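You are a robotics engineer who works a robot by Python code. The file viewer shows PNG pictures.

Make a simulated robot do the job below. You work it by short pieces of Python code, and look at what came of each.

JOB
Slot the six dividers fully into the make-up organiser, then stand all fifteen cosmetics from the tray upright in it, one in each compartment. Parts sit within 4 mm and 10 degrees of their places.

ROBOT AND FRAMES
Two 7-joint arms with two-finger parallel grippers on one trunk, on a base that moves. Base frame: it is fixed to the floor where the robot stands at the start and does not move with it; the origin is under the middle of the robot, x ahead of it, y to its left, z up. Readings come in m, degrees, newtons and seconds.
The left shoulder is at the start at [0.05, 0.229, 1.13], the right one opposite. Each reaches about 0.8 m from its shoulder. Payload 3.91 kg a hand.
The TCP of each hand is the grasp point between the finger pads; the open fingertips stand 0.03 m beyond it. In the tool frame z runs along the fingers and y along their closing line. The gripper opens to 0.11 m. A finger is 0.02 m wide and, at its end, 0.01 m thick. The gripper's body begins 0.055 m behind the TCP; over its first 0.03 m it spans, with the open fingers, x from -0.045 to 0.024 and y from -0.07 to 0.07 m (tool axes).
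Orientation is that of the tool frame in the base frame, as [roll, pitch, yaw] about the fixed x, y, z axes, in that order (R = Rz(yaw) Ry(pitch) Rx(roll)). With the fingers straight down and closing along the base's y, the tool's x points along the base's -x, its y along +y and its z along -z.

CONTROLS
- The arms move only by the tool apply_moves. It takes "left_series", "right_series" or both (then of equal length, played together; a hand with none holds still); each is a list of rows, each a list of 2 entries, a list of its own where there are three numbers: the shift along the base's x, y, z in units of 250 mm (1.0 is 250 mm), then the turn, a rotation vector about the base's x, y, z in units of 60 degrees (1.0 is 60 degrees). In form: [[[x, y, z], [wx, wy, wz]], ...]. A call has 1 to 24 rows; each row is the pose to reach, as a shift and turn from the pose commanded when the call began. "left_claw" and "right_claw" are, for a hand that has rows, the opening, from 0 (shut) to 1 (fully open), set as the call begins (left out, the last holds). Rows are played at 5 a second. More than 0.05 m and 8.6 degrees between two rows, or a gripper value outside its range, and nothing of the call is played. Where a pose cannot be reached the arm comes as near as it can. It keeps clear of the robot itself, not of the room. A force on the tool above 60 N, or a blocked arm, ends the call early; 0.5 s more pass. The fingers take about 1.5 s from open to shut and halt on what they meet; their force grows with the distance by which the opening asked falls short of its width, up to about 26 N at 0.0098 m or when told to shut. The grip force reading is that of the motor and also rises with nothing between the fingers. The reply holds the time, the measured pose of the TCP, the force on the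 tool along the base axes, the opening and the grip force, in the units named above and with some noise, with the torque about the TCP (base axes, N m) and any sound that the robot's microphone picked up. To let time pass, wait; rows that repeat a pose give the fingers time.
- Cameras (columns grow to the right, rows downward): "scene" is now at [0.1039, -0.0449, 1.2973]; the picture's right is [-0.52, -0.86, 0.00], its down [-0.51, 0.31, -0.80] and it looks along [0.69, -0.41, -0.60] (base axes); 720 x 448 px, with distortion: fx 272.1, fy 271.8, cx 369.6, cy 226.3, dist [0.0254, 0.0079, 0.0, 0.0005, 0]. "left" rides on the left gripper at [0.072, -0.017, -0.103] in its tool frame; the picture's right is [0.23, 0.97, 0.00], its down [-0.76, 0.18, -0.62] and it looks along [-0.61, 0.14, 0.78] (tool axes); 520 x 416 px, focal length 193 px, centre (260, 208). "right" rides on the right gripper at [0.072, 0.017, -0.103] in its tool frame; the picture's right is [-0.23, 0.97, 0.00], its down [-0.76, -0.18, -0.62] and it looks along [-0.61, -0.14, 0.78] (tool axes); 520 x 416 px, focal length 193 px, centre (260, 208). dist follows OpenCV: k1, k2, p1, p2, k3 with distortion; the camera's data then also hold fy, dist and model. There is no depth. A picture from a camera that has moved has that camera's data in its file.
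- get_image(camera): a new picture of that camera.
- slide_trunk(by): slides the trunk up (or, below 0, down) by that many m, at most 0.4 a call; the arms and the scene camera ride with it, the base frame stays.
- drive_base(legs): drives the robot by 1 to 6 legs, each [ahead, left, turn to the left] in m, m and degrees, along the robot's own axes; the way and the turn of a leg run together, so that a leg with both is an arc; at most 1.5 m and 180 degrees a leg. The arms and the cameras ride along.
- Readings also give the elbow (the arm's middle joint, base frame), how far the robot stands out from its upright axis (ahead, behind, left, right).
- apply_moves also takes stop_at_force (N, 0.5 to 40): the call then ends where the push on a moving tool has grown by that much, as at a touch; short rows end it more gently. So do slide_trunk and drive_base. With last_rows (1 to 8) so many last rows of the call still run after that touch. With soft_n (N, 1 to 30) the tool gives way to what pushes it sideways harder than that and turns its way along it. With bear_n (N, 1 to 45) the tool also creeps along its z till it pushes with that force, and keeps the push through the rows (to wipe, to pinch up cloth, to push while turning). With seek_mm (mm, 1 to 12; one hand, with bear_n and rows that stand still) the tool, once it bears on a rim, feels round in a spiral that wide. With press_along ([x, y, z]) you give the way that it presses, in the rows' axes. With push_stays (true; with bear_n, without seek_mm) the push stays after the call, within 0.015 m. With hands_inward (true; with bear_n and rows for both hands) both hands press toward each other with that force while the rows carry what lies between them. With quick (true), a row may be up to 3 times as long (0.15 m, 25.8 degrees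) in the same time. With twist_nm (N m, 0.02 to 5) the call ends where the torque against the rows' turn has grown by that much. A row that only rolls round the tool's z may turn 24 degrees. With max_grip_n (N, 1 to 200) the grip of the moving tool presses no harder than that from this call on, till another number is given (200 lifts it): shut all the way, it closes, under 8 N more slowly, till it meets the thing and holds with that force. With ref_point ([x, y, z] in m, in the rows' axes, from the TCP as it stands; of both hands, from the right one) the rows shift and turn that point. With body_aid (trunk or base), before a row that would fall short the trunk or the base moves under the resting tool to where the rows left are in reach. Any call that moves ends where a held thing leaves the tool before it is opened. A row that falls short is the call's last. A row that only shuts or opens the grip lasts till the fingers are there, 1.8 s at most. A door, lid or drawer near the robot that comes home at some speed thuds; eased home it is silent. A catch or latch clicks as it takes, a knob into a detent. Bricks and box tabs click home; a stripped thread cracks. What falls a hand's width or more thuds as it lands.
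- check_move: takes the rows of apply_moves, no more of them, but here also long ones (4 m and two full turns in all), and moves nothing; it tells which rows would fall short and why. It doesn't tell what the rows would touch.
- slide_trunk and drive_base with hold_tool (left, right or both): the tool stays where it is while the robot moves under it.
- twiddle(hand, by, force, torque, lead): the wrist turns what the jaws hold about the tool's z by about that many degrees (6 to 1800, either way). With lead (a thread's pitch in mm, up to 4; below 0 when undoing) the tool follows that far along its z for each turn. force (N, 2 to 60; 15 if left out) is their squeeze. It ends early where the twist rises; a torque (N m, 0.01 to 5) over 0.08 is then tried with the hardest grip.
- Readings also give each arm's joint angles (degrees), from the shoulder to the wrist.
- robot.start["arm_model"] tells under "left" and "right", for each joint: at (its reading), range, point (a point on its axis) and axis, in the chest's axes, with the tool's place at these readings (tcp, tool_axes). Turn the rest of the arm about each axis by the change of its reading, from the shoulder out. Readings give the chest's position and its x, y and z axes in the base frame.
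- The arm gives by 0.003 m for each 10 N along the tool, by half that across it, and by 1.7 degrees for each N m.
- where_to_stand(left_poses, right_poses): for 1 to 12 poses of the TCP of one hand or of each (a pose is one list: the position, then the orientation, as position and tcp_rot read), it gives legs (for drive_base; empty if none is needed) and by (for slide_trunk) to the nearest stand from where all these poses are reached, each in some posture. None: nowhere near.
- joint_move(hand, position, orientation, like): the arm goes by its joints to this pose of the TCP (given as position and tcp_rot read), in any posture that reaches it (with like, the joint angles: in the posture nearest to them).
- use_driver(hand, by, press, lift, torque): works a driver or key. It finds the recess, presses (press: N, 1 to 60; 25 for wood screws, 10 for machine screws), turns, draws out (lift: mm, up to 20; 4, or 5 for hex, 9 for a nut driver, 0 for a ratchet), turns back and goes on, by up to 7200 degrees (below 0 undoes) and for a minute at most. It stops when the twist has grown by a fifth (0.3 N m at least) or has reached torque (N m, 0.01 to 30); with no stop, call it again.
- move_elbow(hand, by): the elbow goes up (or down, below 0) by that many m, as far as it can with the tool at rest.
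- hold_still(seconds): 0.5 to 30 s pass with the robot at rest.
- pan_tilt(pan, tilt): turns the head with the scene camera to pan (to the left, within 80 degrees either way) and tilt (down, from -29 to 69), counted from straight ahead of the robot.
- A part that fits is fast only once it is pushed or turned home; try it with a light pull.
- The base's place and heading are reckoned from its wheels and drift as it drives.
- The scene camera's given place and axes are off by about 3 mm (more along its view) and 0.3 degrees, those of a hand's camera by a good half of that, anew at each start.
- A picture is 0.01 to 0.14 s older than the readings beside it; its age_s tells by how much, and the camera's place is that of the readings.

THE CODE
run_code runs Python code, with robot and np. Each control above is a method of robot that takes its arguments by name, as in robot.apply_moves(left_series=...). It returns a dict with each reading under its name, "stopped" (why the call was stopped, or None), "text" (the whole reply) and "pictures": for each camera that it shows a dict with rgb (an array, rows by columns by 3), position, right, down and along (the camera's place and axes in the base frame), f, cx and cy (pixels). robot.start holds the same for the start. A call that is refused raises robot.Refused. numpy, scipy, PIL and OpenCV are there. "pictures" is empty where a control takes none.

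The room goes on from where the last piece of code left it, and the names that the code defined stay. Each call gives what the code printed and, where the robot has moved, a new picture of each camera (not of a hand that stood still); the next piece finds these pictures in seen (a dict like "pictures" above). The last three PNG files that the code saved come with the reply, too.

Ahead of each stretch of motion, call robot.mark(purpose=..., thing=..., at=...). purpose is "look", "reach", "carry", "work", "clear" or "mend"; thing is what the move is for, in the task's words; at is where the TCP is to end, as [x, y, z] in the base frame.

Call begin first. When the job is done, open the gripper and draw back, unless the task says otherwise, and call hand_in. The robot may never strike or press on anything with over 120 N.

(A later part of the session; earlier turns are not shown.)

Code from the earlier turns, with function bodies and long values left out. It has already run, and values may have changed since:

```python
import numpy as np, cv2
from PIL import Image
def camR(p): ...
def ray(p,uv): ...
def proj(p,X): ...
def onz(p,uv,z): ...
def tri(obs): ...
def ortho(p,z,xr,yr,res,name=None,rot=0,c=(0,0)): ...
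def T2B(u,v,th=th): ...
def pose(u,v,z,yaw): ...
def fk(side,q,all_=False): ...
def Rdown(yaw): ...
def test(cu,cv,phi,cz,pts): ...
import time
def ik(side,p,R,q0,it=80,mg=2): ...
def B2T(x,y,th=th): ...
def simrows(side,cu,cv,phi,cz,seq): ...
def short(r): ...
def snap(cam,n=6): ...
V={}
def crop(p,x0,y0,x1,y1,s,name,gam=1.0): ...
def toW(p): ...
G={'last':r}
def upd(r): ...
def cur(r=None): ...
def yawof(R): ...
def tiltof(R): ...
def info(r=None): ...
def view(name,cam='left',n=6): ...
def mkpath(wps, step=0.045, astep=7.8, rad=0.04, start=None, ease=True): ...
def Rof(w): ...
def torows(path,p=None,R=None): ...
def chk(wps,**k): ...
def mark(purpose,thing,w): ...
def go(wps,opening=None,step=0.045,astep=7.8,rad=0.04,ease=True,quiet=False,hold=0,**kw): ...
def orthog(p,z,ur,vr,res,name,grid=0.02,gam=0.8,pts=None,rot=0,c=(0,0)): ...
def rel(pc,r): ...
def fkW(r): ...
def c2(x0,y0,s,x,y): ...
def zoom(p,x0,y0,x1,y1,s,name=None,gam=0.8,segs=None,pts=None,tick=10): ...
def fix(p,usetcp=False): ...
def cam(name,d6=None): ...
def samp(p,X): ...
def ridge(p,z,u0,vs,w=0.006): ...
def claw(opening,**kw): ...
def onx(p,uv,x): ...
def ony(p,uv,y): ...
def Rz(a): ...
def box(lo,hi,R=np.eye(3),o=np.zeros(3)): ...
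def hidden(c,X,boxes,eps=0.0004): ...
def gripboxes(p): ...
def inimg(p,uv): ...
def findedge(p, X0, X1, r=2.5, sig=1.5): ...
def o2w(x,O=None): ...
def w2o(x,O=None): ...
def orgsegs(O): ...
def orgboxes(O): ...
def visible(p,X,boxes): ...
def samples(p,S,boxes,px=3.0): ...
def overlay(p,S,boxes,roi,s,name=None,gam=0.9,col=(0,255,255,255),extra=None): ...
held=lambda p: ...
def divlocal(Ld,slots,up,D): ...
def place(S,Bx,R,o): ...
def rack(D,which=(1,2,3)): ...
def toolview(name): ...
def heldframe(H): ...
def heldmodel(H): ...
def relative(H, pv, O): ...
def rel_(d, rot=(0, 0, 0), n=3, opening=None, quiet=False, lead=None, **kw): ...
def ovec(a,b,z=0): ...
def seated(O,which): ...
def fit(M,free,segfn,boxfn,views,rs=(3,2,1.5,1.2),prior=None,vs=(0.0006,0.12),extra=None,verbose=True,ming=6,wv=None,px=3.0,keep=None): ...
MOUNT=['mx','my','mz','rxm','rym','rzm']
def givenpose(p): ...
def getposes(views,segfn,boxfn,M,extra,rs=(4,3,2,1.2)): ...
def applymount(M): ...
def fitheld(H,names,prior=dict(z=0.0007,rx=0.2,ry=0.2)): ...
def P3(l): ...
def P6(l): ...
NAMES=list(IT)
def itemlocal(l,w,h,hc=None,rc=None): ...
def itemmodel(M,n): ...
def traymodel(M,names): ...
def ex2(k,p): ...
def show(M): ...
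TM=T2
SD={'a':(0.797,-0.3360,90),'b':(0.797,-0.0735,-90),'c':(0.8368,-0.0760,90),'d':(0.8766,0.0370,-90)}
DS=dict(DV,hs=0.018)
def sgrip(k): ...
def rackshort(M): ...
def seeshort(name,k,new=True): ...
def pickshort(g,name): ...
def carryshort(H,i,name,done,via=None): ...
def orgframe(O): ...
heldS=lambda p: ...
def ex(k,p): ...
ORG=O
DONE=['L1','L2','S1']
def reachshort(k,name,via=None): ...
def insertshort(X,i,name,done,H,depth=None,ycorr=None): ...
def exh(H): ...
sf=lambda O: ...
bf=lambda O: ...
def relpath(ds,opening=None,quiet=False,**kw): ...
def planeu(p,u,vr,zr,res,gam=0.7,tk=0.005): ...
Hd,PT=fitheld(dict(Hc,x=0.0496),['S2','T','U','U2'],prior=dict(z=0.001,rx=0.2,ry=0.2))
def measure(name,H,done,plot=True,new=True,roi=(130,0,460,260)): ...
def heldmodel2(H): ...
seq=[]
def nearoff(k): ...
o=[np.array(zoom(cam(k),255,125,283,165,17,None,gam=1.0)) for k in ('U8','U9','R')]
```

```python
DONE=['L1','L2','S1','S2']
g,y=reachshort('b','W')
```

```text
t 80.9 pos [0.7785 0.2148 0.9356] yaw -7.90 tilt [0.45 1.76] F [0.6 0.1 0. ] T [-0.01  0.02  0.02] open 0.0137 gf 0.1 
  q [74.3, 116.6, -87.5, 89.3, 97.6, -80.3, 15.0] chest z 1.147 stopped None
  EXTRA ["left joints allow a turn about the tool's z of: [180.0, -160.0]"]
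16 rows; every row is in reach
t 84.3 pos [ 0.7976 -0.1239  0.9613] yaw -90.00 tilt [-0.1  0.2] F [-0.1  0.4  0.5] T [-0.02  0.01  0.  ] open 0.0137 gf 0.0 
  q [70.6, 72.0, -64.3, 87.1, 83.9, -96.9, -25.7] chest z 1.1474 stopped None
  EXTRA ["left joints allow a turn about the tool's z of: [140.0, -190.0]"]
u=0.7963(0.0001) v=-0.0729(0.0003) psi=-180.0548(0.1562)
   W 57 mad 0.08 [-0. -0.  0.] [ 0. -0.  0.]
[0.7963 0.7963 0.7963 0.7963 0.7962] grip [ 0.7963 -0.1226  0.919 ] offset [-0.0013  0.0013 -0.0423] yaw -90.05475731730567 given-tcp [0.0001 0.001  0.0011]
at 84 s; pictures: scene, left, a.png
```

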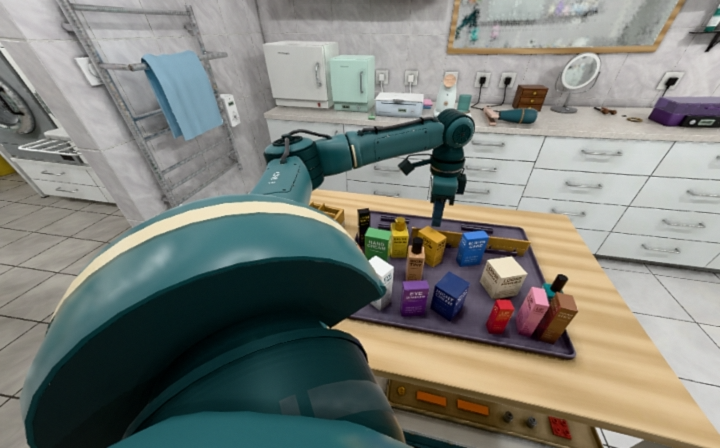

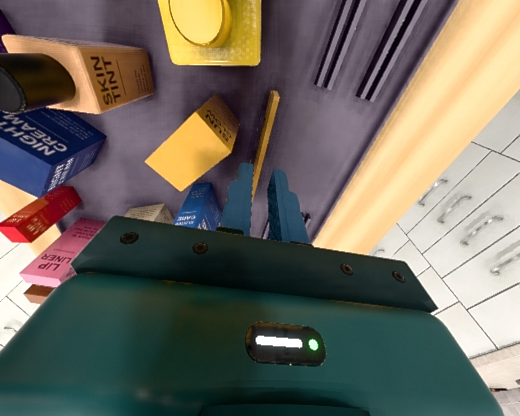

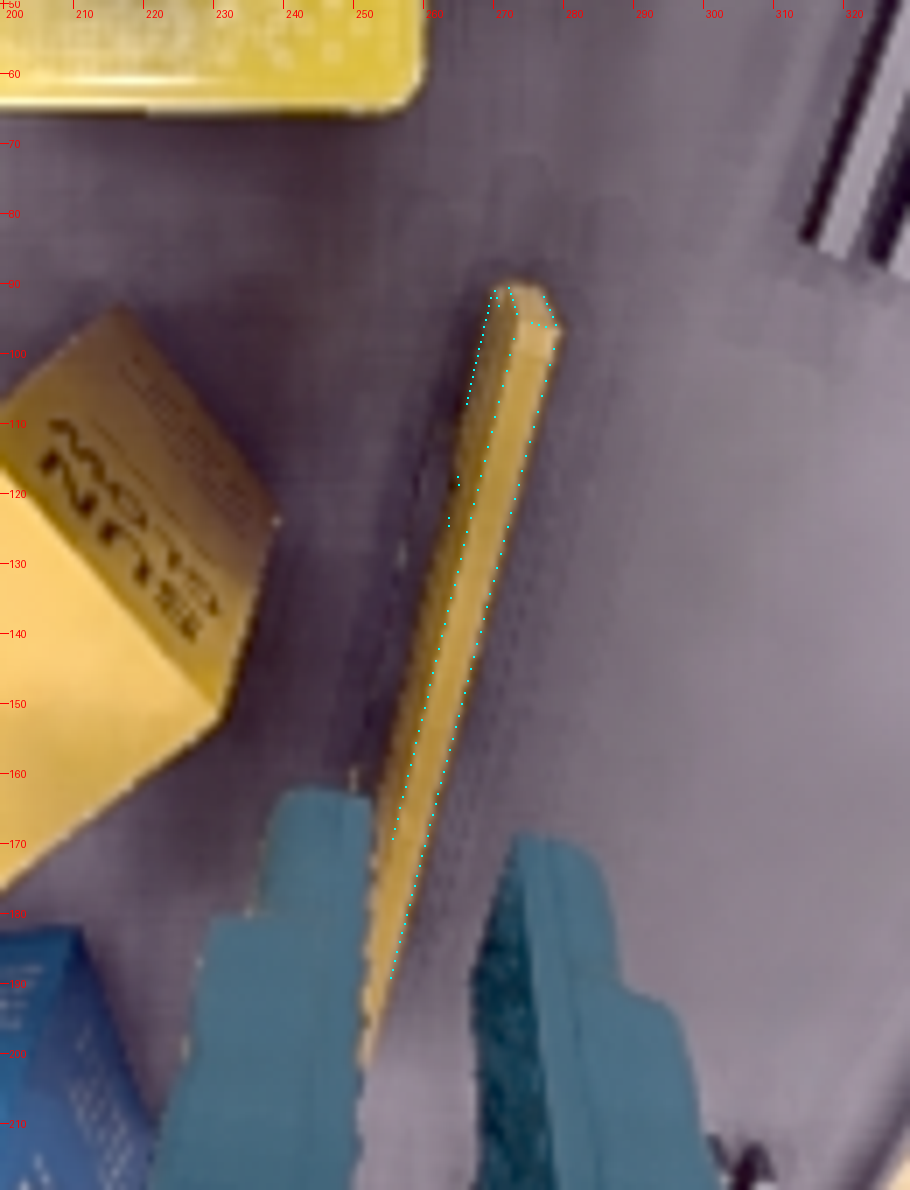

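```python
TM.update(l_teal=0.0315,w_teal=0.0275,zt_teal=0.9185,u_teal=0.6455,v_teal=-0.3395)
SDM={'a':(0.7969,-0.3356,0),'b':(0.7966,-0.0730,180),'c':(0.8366,-0.0763,0),'d':(0.8766,0.0372,180)}
for k,(u,v,ps) in SDM.items(): TM['u_S'+k]=u;TM['v_S'+k]=v;TM['psi_S'+k]=float(ps)
TM['ztd']=0.9107; TM['hd']=0.0446
def trayall(M):
    S,B=traymodel(M,NAMES); SS=[S]; idx={'items':(0,len(S))}; n=len(S); BB={'items':B}
    for k in 'abcd':
        s,b=rackshort(dict(DS,u=M['u_S'+k],v=M['v_S'+k],psi=M['psi_S'+k],zt=M['ztd'],hd=M['hd'])); SS.append(s); idx[k]=(n,n+len(s)); n+=len(s); BB[k]=b
    return np.concatenate(SS),BB,idx
present={k:'abcd' for k in ['A','I','L','B','C','J','K','P','A_scene','d_left']}; present.update(S='abd',W='ab',Q='abd',T='ab',S2='ab',P2='abd')
_,BB0,IDX=trayall(TM)
def keep(k,I):
    ok=I<IDX['items'][1]
    for d in present[k]: ok|=(I>=IDX[d][0])&(I<IDX[d][1])
    return ok
longB=[box([0.8746,-0.346,0.866],[0.8786,-0.13,0.911]),box([0.8348,-0.346,0.866],[0.8388,-0.13,0.911])]
def ex3(k,p):
    B=[b for d in present[k] for b in BB0[d]]
    if k in ('A','B','C','A_scene','d_left'): B=B+longB
    if k in ('I','J','K'): B=B+longB[:1]
    if k=='L': B=B+held(p)
    if k in ('Q','T','P2','S2'): B=B+heldS(p)
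    return B
keys=[k for k in TM if k not in MOUNT]
VS=['A','I','L','B','C','J','K','P','P2','S','S2','W','Q','T','A_scene','d_left']
t0=time.time()
T2,PV=fit(TM,keys,lambda M:trayall(M)[0],lambda M:trayall(M)[1]['items'],VS,extra=ex3,keep=keep,rs=(3,2.5,2,1.5,1.2),prior={k:(3 if k.startswith('psi') else 0.003) for k in keys},verbose=False,ming=8,vs=(0.0008,0.1))
show(T2); print(T2['ztd'],T2['hd'],[ (round(T2['u_S'+k],4),round(T2['v_S'+k],4)) for k in 'abcd'],time.time()-t0)
for k in VS:
    if 'tcp' in PV[k] and PV[k].get('cam')=='left': print(k,((PV[k]['tcp']-V[k]['tcp'])*1e3).round(1),PV[k]['tcp'])
overlay(PV['W'],*traymodel(T2,NAMES),(0,0,330,280),4,'a.png',gam=0.7);overlay(PV['J'],*traymodel(T2,NAMES),(0,40,200,260),5,'b.png',gam=0.7);overlay(PV['P'],*traymodel(T2,NAMES),(290,0,520,290),4,'c.png',gam=0.7)
```

```text
brown   u 0.5862 v -0.3225 psi   -6.9  l 31.6(0.2) w 22.6(0.1) h 93.1 
pink    u 0.5943 v -0.2889 psi   -4.8  l 35.9(0.1) w 19.2(0.1) h 87.1 
red     u 0.5782 v -0.2372 psi  -80.8  l 22.3(0.1) w 18.3(0.1) h 71.1 
navy    u 0.6096 v -0.1549 psi   57.6  l 43.3(0.1) w 48.8(0.1) h 67.1 
purple  u 0.5852 v -0.0892 psi  -73.9  l 43.7(0.2) w 18.6(0.1) h 77.3 
white   u 0.5995 v -0.0197 psi   58.1  l 44.0(0.1) w 32.4(0.2) h 96.8 
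cream   u 0.6803 v -0.2608 psi  -67.2  l 54.1(0.1) w 49.3(0.1) h 63.4 
green   u 0.6786 v -0.0052 psi   84.3  l 48.5(0.1) w 27.5(0.1) h 106.8 
orange  u 0.6310 v 0.0501 psi    5.8  l 54.0(0.2) w 19.1(0.2) h 64.9 
black   u 0.7655 v 0.0446 psi  -66.1  l 27.6(0.1) w 18.4(0.1) h 98.7 
amber   u 0.7428 v -0.1160 psi   49.9  l 53.5(0.1) w 31.9(0.1) h 73.2 
blue    u 0.7477 v -0.2064 psi  -68.9  l 48.7(0.1) w 22.8(0.1) h 81.5 
perf    u 0.7528 v -0.0429 psi   13.2  l 48.7(0.1) w 35.4(0.1) h 67.0 cap 95.3 r 9.9
skin    u 0.6746 v -0.0850 psi    5.7  l 35.1(0.1) w 31.2(0.1) h 74.7 cap 106.1 r 10.5
teal    u 0.6449 v -0.3373 psi   -4.8  l 29.2(0.2) w 26.9(0.1) h 53.1 cap 89.4 r 7.3
zf 0.865176779067009
0.9091832880642869 0.045221730999022894 [(np.float64(0.7959), np.float64(-0.3357)), (np.float64(0.796), np.float64(-0.0733)), (np.float64(0.8362), np.float64(-0.0763)), (np.float64(0.8765), np.float64(0.0363))] 16.377023458480835
A [ 1.1  0.6 -1.1] [ 0.6302 -0.2003  1.1084]
I [-0.  -0.6 -1.2] [0.8008 0.0013 1.07  ]
L [-0.1  0.2  0.2] [ 0.7001 -0.0591  1.0878]
B [-1.3  0.5  0.9] [ 0.8426 -0.2604  0.9909]
C [-0.3 -0.  -0.2] [ 0.8363 -0.2558  0.9189]
J [ 0.   0.3 -0.2] [ 0.8757 -0.2209  0.9719]
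K [ 0.1  0.8 -0.2] [ 0.8773 -0.2208  0.919 ]
P [ 1.7 -0.7  0.5] [ 0.8362 -0.0264  0.9641]
P2 [-0.3 -0.2  1.2] [ 0.8367 -0.0273  0.9181]
S [-0.7 -0.3 -0.7] [ 0.8766 -0.0125  0.9661]
S2 [ 0.2 -0.1  0.9] [ 0.8756 -0.0121  0.9203]
W [-0.4  0.   0.4] [ 0.7972 -0.1239  0.9617]
Q [ 0.2 -1.   0. ] [0.7728 0.181  0.9826]
T [ 0.9 -0.2 -0.6] [0.7793 0.2127 0.9804]
d_left [ 0.3  0.8 -0.2] [ 0.4051 -0.394   1.153 ]
at 84 s; pictures: a.png, b.png, c.png
```

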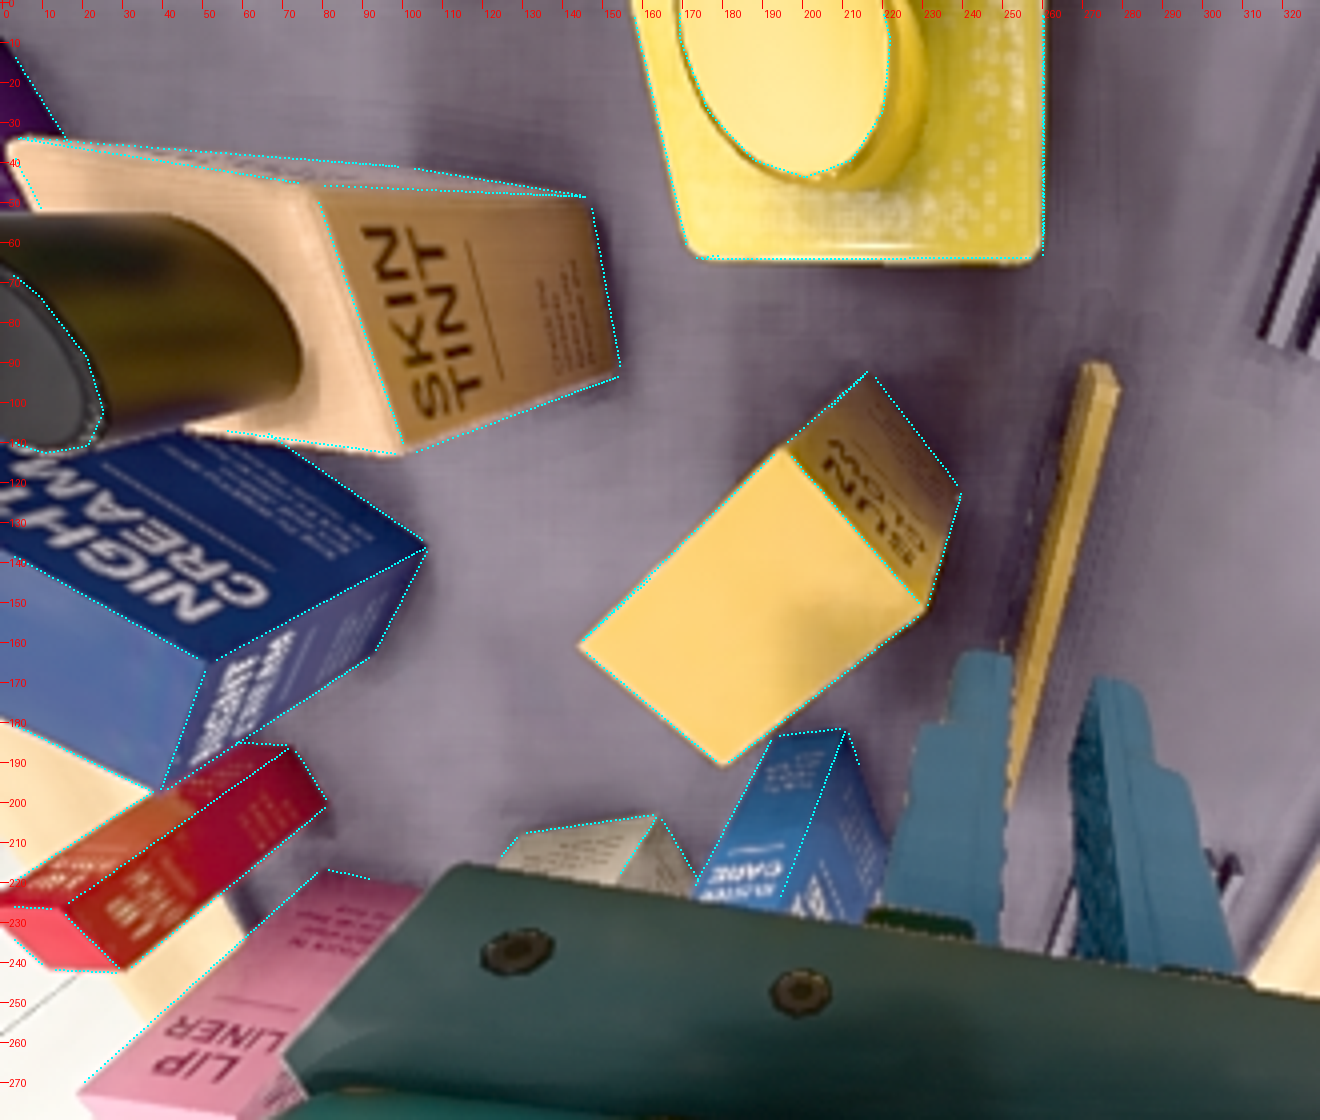

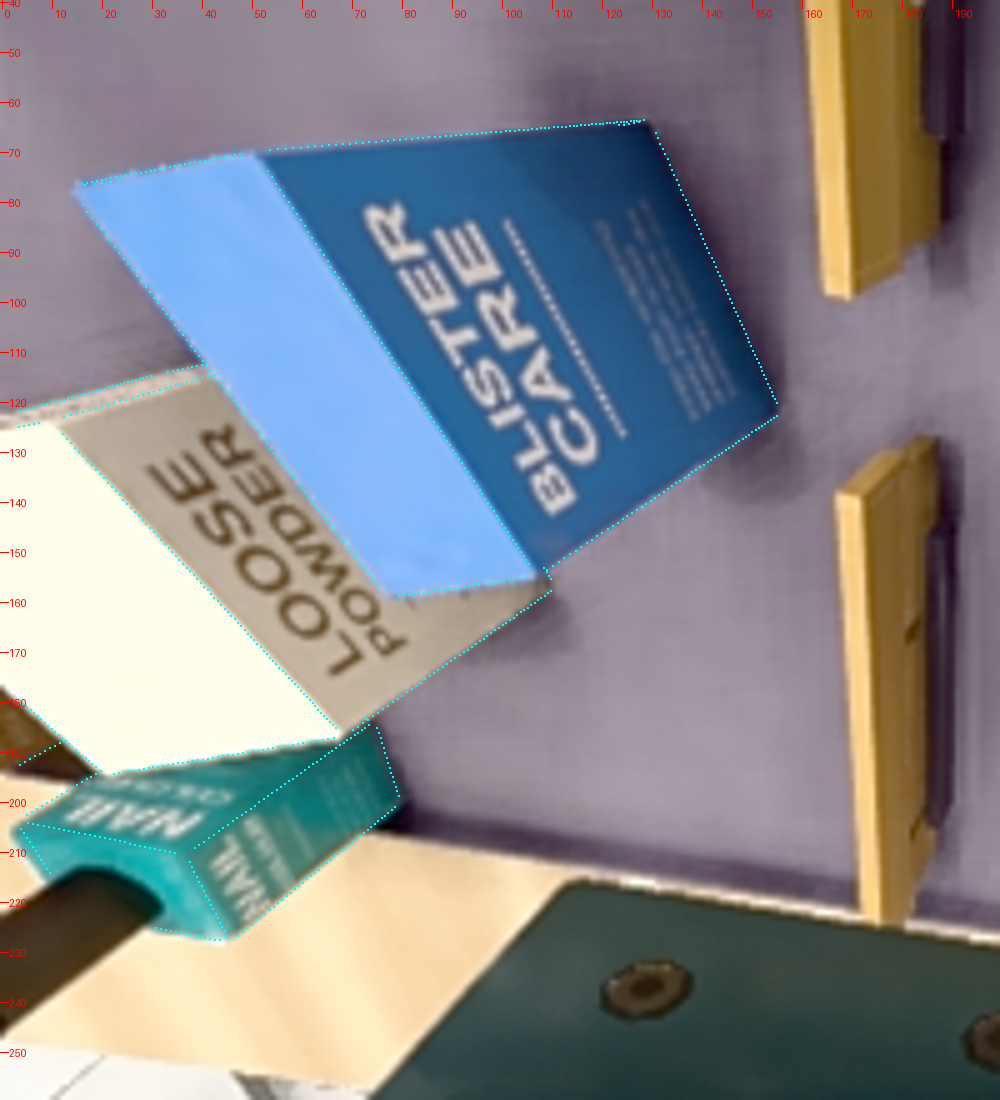

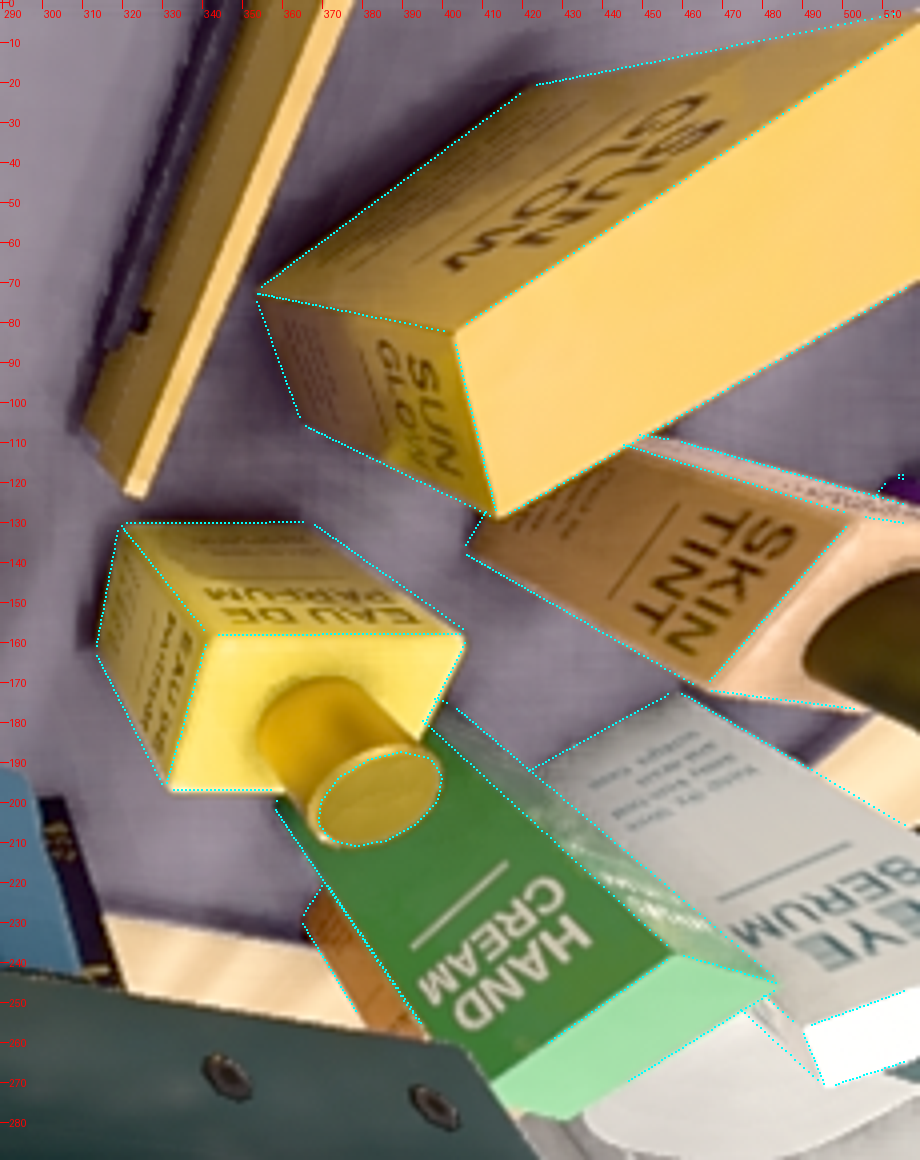

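```python
TM=T2; LEFT=list(NAMES); RACK=['a','b']
def locate(name,extra=None,names=None,verbose=True):
    names=names or LEFT
    def sf(M):
        S,B=traymodel(M,names); return np.concatenate([S]+[rackshort(dict(DS,u=M['u_S'+k],v=M['v_S'+k],psi=M['psi_S'+k],zt=M['ztd']))[0] for k in RACK])
    def bf(M): return traymodel(M,names)[1]+[b for k in RACK for b in rackshort(dict(DS,u=M['u_S'+k],v=M['v_S'+k],psi=M['psi_S'+k],zt=M['ztd']))[1]]
    _,PV=fit(TM,['zf'],sf,bf,[name],extra=extra,rs=(4,3,2,1.5,1.2),prior=dict(zf=1e-6),vs=(0.0012,0.1),verbose=verbose,ming=8)
    return PV[name]
def pickshort(k,d,name):
    r=rel_(d,n=3,lead=2,quiet=True); claw(0.0); view(name,n=4); RACK.remove(k)
    pv=locate(name,extra=lambda k,p:heldS(p)); zh=pv['tcp'][2]-TM['ztd']; print('tcp',pv['tcp'],'held z',zh)
    tv=tiltof(pv['R']); 
    H,PT=fit(dict(DS,kind='S',x=0.0497,y=-0.0003,z=zh,rx=0.,ry=0.,psi=0.),['x','y','rx','psi'],lambda H:heldmodel2(H)[0],lambda H:heldmodel2(H)[1],[toolview(name)],vs=(1e-6,1e-4),prior=dict(rx=0.15,psi=0.15),rs=(3,2,1.5,1.2),px=1.5)
    # the divider stood level when gripped: keep the hand's lean at that moment
    up=pv['R'].T@np.array([0,0,1.]); ry=np.degrees(np.arcsin(-up[0])); H['z']=zh+0.0; print('lean along divider',ry)
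    overlay(PT['T_'+name],*heldmodel(H),(230,60,320,200),6,'b.png',gam=0.7)
    return H
def measure(name,H,done,plot=True,new=True,roi=(130,0,460,260)):
    if new: view(name)
    sf=lambda O:seated(O,done)[0]; bf=lambda O:seated(O,done)[1]
    fr=[k+w for w in done for k in (('da','db') if w[0]=='L' else ('db',))]
    O,PV=fit(ORG,['u','v','psi']+fr,sf,bf,[name],extra=exh(H),rs=(3.5,2.5,1.5,1.2,1.2),prior=dict(u=0.002,v=0.002,psi=0.5,**{k:0.0006 for k in fr}),vs=(0.001,0.1))
    H2,PT=fit(H,['x','y','rx','psi'],lambda H:heldmodel2(H)[0],lambda H:heldmodel2(H)[1],[toolview(name)],vs=(1e-6,1e-4),prior=dict(rx=0.1,psi=0.1),rs=(1.5,1.2),px=1.5)
    X,t,Rt=relative(H2,PV[name],O); print((X*1000).round(2),'\n tcp',t,'yaw %.2f'%yawof(Rt),tiltof(Rt)[:2])
    if plot: overlay(PV[name],sf(O),bf(O)+exh(H)(0,PV[name]),roi,4,'a.png')
    return X,O,H2
H=pickshort('b',(-0.0012,0.0009,-0.0435),'W2')
X,O,H2=carryshort(H,3,'X',DONE)
```

```text
t 85.9 pos [ 0.7965 -0.1241  0.9198] yaw -89.90 tilt [-0.1  0.2] F [0.  1.4 0. ] T [-0.04 -0.01 -0.03] open 0.0031 gf 25.9 
  q [65.6, 72.0, -65.7, 87.0, 82.9, -90.6, -25.7] chest z 1.1474 stopped None
  EXTRA ["left joints allow a turn about the tool's z of: [140.0, -190.0]"]
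zf=0.8652(0.0000)
   W2 624 mad 0.24 [-0.2  1.2 -0.8] [-0.11 -0.06 -0.05]
tcp [ 0.7963 -0.1231  0.9192] held z 0.009976968350496773
x=0.0500(0.0001) y=-0.0001(0.0000) rx=-0.1400(0.0970) psi=-0.0224(0.1148)
   T_W2 117 mad 0.11 [-0. -0. -0.] [ 0. -0.  0.]
lean along divider 0.21230507315826705
17 rows; every row is in reach
t 89.6 pos [0.7892 0.2741 0.9804] yaw -8.40 tilt [ 0.28 -0.14] F [ 0.4 -0.2 -0.1] T [ 0.02 -0.01 -0.01] open 0.0026 gf 25.9 
  q [77.5, 119.7, -82.6, 80.8, 96.3, -87.5, 3.9] chest z 1.1476 stopped None
  EXTRA ["left joints allow a turn about the tool's z of: [170.0, -170.0]"]
u=0.7184(0.0009) v=0.1398(0.0009) psi=-8.1336(0.0992) daL1=0.0004(0.0000) dbL1=0.0001(0.0002) daL2=-0.0004(0.0001) dbL2=0.0002(0.0002) dbS1=-0.0000(0.0001) dbS2=0.0004(0.0001)
   X 1169 mad 0.12 [-0.2  0.  -1.2] [ 0.04  0.04 -0.  ]
x=0.0500(0.0001) y=-0.0002(0.0001) rx=-0.0891(0.0791) psi=0.0072(0.0890)
   T_X 118 mad 0.20 [-0.  0.  0.] [-0. -0. -0.]
[[  0.74 143.33  55.81]
 [113.32 142.78  55.97]
 [  0.78 143.46  31.31]
 [113.36 142.91  31.47]
 [  0.81 143.56  11.21]
 [113.39 143.02  11.37]] 
 tcp [0.7889 0.2742 0.9792] yaw -8.40 [ 0.3203 -0.1029]
at 90 s; pictures: scene, left, b.png, a.png
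```

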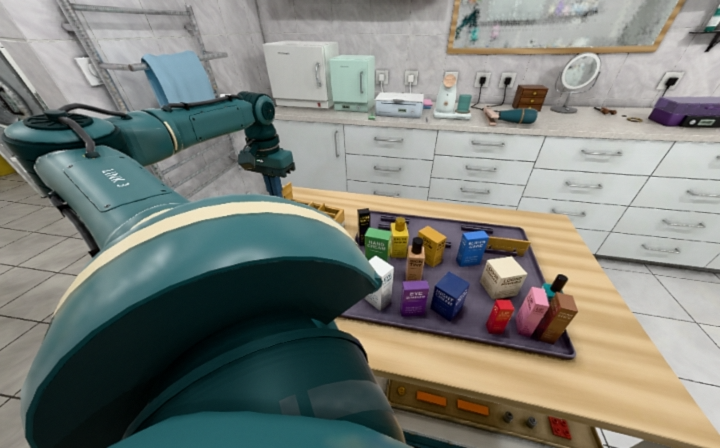

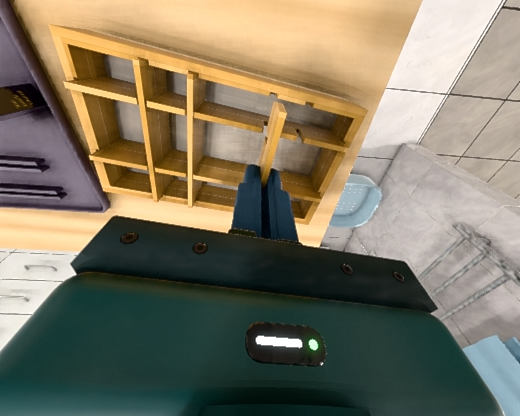

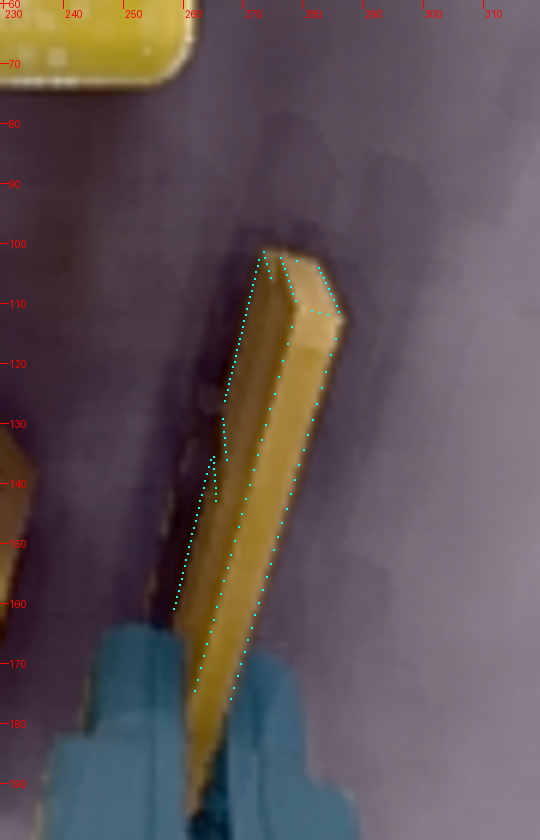

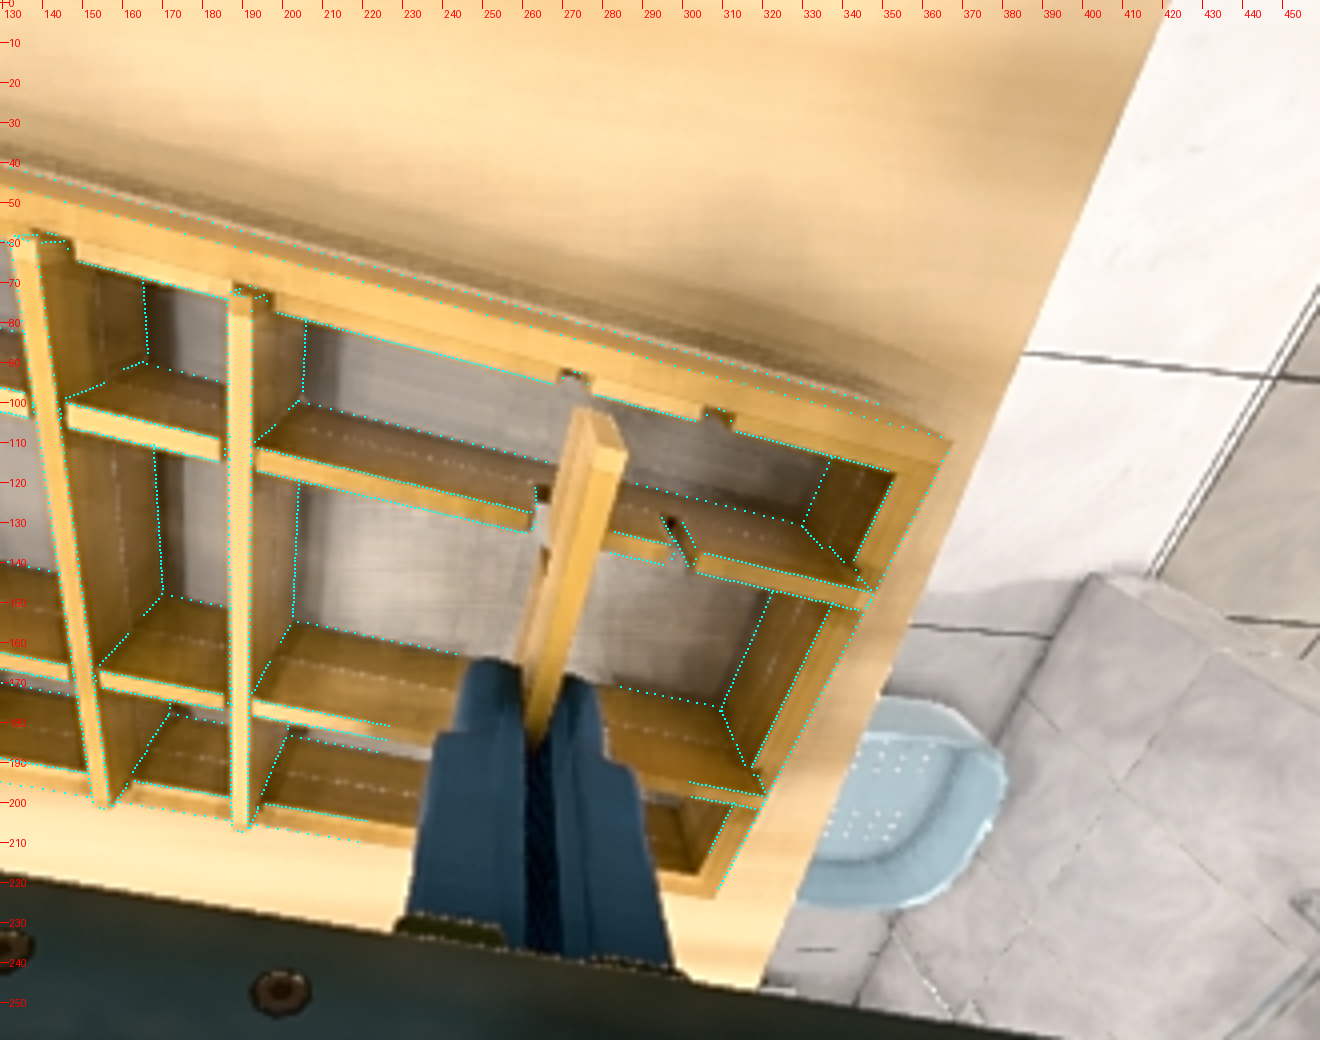

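```python
H2['ry']=0.21; X=X+np.array([[0,0,0],[0,0,0],[-0.09,0,0.18],[-0.09,0,-0.23],[-0.165,0,0.18],[-0.165,0,-0.23]])*1e-3
def corr(X,i,H,a0=0.00035):
    ycorr=-np.degrees((X[5,1]-X[4,1])/H['Ls'])
    if abs(ycorr)<0.15: ycorr=0
    f=H['x']/H['Ls']; return a0-X[4,0],ORG['b%d'%i]+0.0001-((1-f)*X[4,1]+f*X[5,1]),ycorr
def stage1(X,i,name,H):
    da,db,yc=corr(X,i,H); dz=-(X[4:,2].mean()+0.008); print('corr',da,db,yc,dz); p=cur()[0]; mark('work','short divider',(p[0],p[1],0.932))
    z1=min(0,-(X[4:,2].mean()-0.013)); zs=[z1]+list(np.linspace(z1,dz,5)[1:])
    relpath([np.r_[ovec(da,db,z),0,0,yc] for z in zs],stop_at_force=3)
    return measure(name,H,DONE)
def stage2(X,i,name,H):
    da,db,yc=corr(X,i,H); z0=X[4:,2].mean(); print('corr',da,db,yc)
    zs=[z0-0.0015,-0.0125,-0.0155,-0.0185,-0.0215,-0.026,-0.0305,-0.0335,-0.0365]
    relpath([np.r_[ovec(da,db,z-z0),0,0,yc] for z in zs],stop_at_force=3)
    return measure(name,H,DONE)
X,O,H2=stage1(X,3,'X2',H2)
```

```text
corr -0.0002910986306900194 -0.0014454694808364588 0.2782964724990022 -0.019264980822246796
t 91.0 pos [0.7874 0.2721 0.9602] yaw -8.00 tilt [0.14 0.28] F [-0.5  0.4 -0.9] T [-0.01 -0.03 -0.04] open 0.0026 gf 25.9 
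  q [79.7, 119.1, -86.5, 80.8, 95.7, -85.7, 4.6] chest z 1.1488 stopped None
  EXTRA ["left joints allow a turn about the tool's z of: [170.0, -170.0]"]
u=0.7171(0.0009) v=0.1398(0.0009) psi=-8.2000(0.0990) daL1=0.0004(0.0000) dbL1=0.0001(0.0001) daL2=-0.0004(0.0001) dbL2=0.0002(0.0002) dbS1=-0.0000(0.0001) dbS2=0.0004(0.0001)
   X2 1234 mad 0.13 [0.1 0.1 0.5] [0.09 0.02 0.  ]
x=0.0499(0.0001) y=-0.0001(0.0001) rx=-0.0048(0.0825) psi=0.0140(0.0892)
   T_X2 114 mad 0.17 [ 0. -0.  0.] [-0.  0. -0.]
[[  0.73 141.12  37.69]
 [113.31 141.49  36.69]
 [  0.51 141.15  13.2 ]
 [113.09 141.52  12.19]
 [  0.33 141.17  -6.9 ]
 [112.91 141.55  -7.9 ]] 
 tcp [0.7875 0.2724 0.9607] yaw -7.99 [0.2307 0.3   ]
at 91 s; pictures: scene, left, a.png
```

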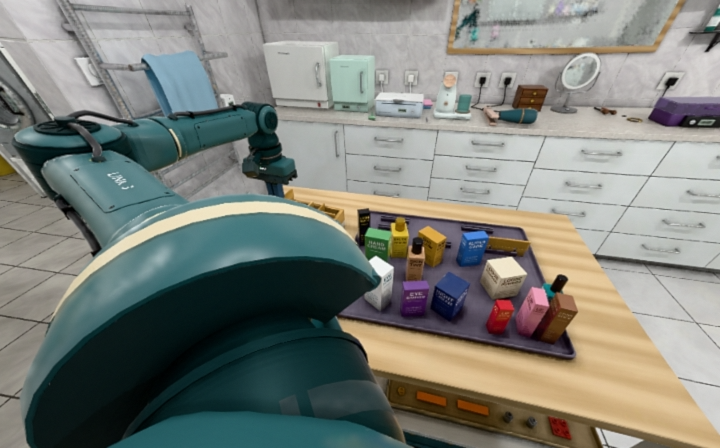

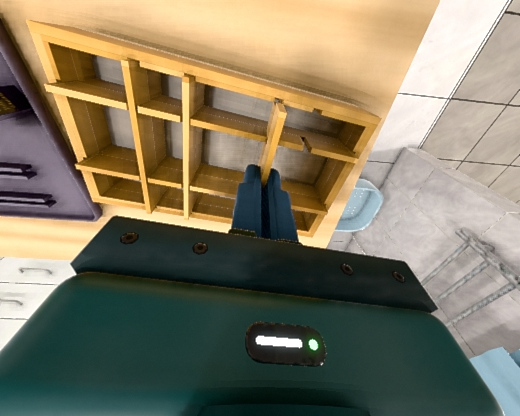

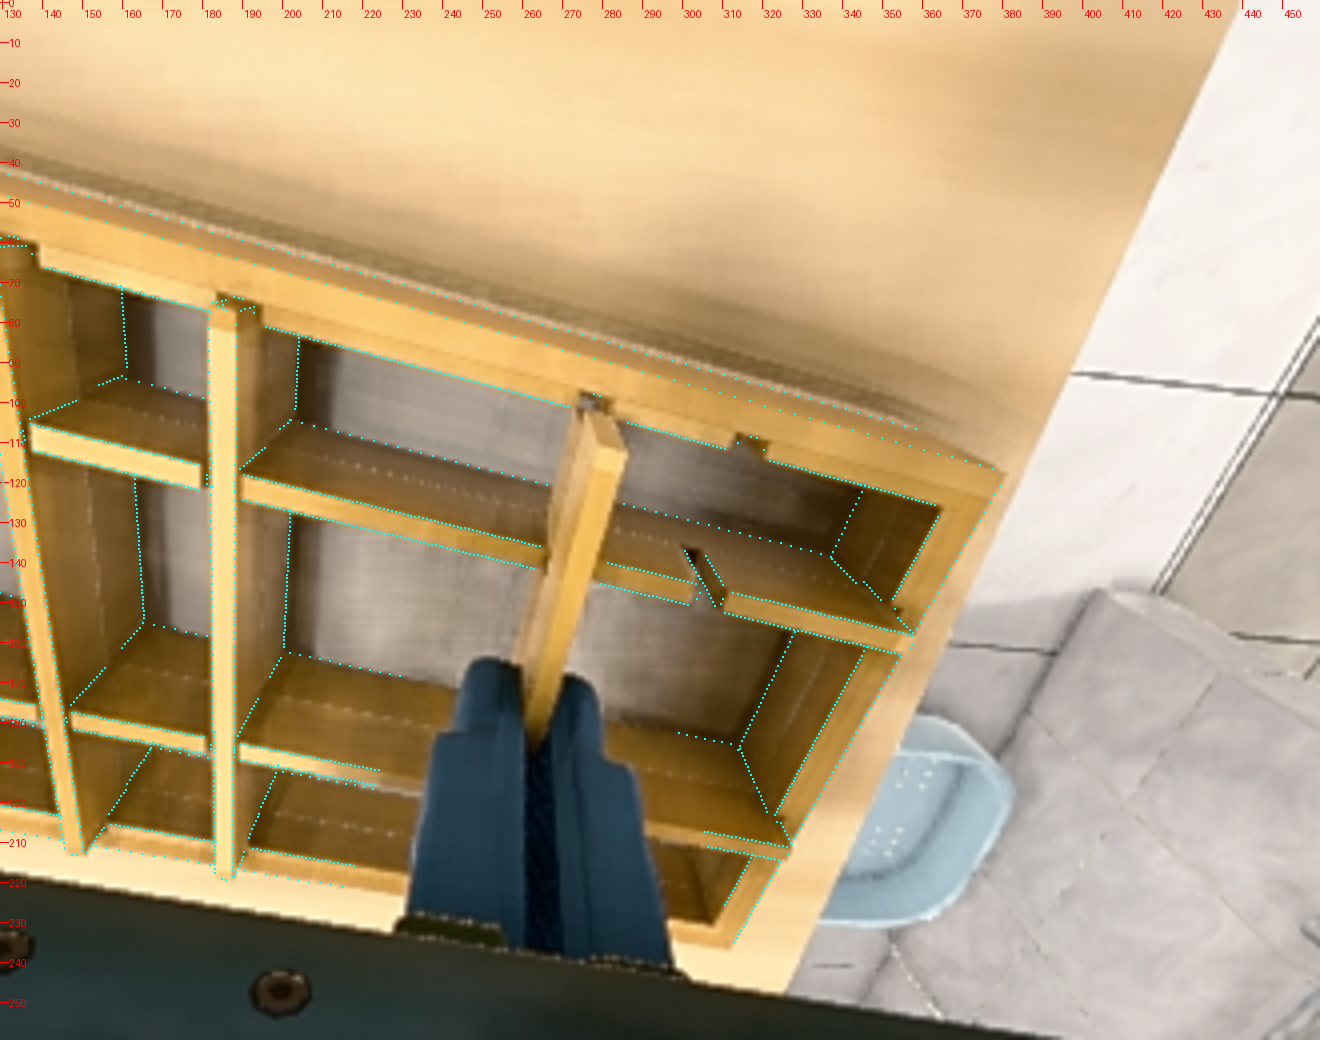

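```python
def corr(X,i,H,a0=0.00035):
    ycorr=-np.degrees((X[5,1]-X[4,1])/H['Ls'])
    if abs(ycorr)<0.22: ycorr=0
    f=H['x']/H['Ls']; return a0-X[4,0],ORG['b%d'%i]+0.0000-((1-f)*X[4,1]+f*X[5,1]),ycorr
X,O,H2=stage2(X,3,'X3',H2)
```

```text
corr 1.5768895294868937e-05 0.00043796945286195266 0
t 93.6 pos [0.7874 0.2742 0.9335] yaw -7.90 tilt [0.34 0.26] F [-0.2  0.2  0.2] T [-0.01 -0.07 -0.02] open 0.0026 gf 26.1 
  q [80.2, 118.6, -91.7, 80.7, 96.2, -81.0, 4.5] chest z 1.1488 stopped stopped in row 9 (left hand): the force on the tool changed by as much as was asked; the commanded pose now lies on the row's line, as far along as the tool got
  EXTRA ["left joints allow a turn about the tool's z of: [170.0, -170.0]", "stopped in row 9 (left hand): the force on the tool changed by as much as was asked; the commanded pose now lies on the row's line, as far along as the tool got"]
u=0.7176(0.0009) v=0.1413(0.0009) psi=-8.0927(0.0988) daL1=0.0002(0.0000) dbL1=-0.0000(0.0001) daL2=-0.0006(0.0001) dbL2=-0.0001(0.0001) dbS1=-0.0002(0.0001) dbS2=0.0001(0.0001)
   X3 1222 mad 0.13 [-0.  -0.3 -0.1] [ 0.08  0.03 -0.  ]
x=0.0499(0.0001) y=-0.0001(0.0000) rx=0.0493(0.0900) psi=0.0198(0.0885)
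   T_X3 107 mad 0.12 [ 0. -0.  0.] [-0.  0. -0.]
[[  0.35 141.08  10.35]
 [112.93 141.41   9.32]
 [  0.13 141.16 -14.15]
 [112.71 141.5  -15.18]
 [ -0.05 141.23 -34.25]
 [112.52 141.57 -35.27]] 
 tcp [0.7873 0.274  0.9334] yaw -7.90 [0.4157 0.2883]
at 94 s; pictures: scene, left, a.png
```

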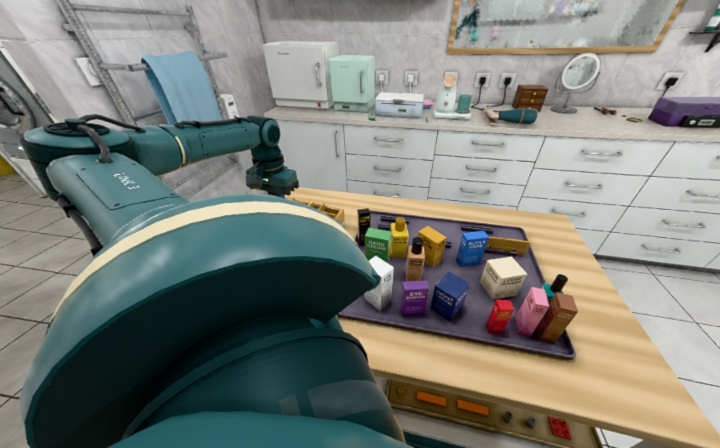

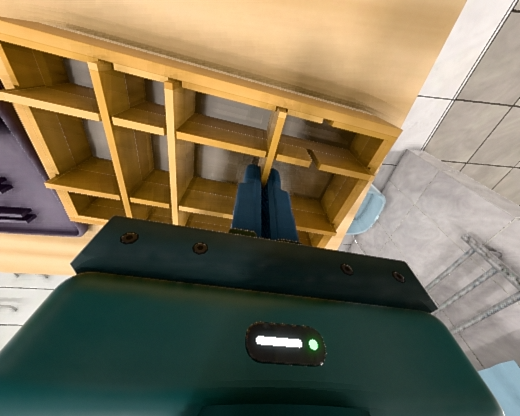

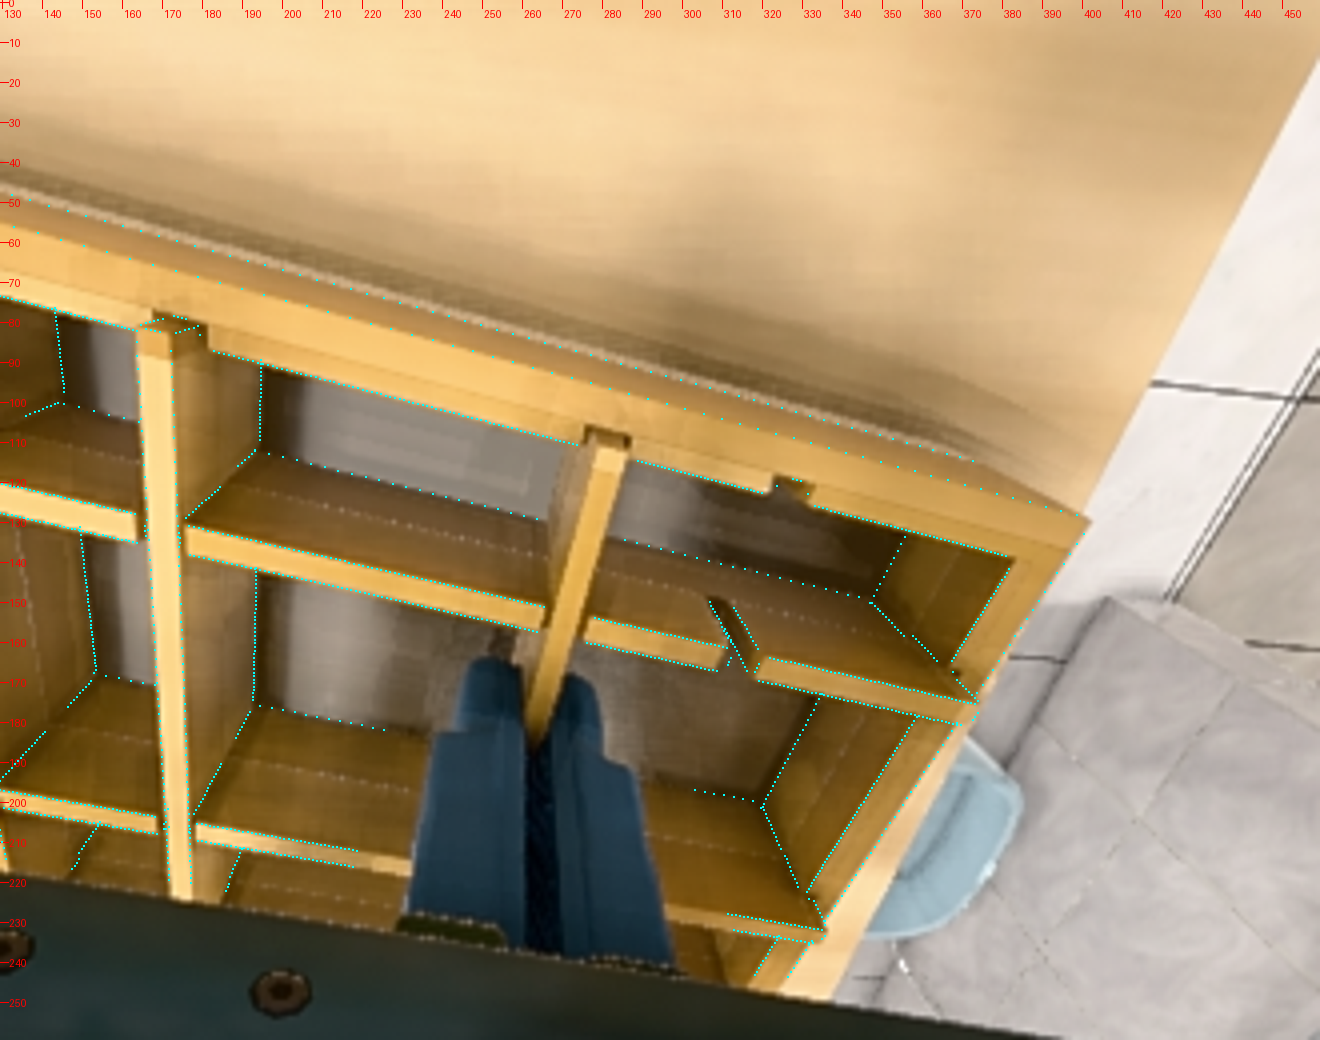

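```python
DONE=['L1','L2','S1','S2','S3']
SD['a']=(TM['u_Sa'],TM['v_Sa'],90)
def reachshort(k,name):
    p=cur()[0]; y0=G['yaw']; mark('clear','short divider',(p[0],p[1],0.99)); claw(0.014)
    g,y=sgrip(k); mark('reach','short divider',g)
    wps=[(p[0],p[1],1.03,y0),(g[0],g[1],1.03,y),(g[0],g[1],0.965,y)]
    if chk(wps+[(*g,y)],rad=0.035):
        r=go(wps,rad=0.035,hold=1)
        view(name); pv=locate(name); d=np.r_[g[:2],0.9185]-pv['tcp']; print(pv['tcp'],d)
        overlay(pv,*traymodel(TM,LEFT),(130,0,520,260),4,'b.png',gam=0.7)
        return d,seeshort(name,k,False)
d,(g,y)=reachshort('a','Y')
```

```text
t 94.2 pos [0.7873 0.2741 0.9335] yaw -7.90 tilt [0.34 0.26] F [0.4 0.2 0.6] T [-0.02  0.02  0.03] open 0.0143 gf 0.0 
  q [80.2, 118.6, -91.7, 80.7, 96.2, -81.0, 4.5] chest z 1.1488 stopped None
  EXTRA ["left joints allow a turn about the tool's z of: [170.0, -170.0]"]
19 rows; every row is in reach
t 98.2 pos [ 0.7951 -0.2868  0.9653] yaw 90.00 tilt [-0.1 -0. ] F [ 0.5 -0.7 -1.4] T [0. 0. 0.] open 0.0143 gf 0.0 
  q [76.9, 42.0, -63.9, 61.1, 72.9, -100.1, 156.3] chest z 1.1541 stopped None
  EXTRA ["left joints allow a turn about the tool's z of: [330.0, -10.0]"]
zf=0.8652(0.0000)
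   Y 501 mad 0.21 [-0.8  0.4  0.7] [ 0.02 -0.13  0.07]
[ 0.7945 -0.2864  0.966 ] [ 0.0014  0.0004 -0.0475]
u=0.7966(0.0001) v=-0.3363(0.0004) psi=-0.0936(0.1741)
   Y 54 mad 0.06 [ 0.  0. -0.] [-0.  0.  0.]
[0.7966 0.7965 0.7965 0.7967 0.7966] grip [ 0.7966 -0.2866  0.919 ] offset [ 0.0015  0.0002 -0.0463] yaw 89.90638115246253 given-tcp [ 0.0008 -0.0007 -0.0006]
at 98 s; pictures: scene, left, b.png, a.png
```

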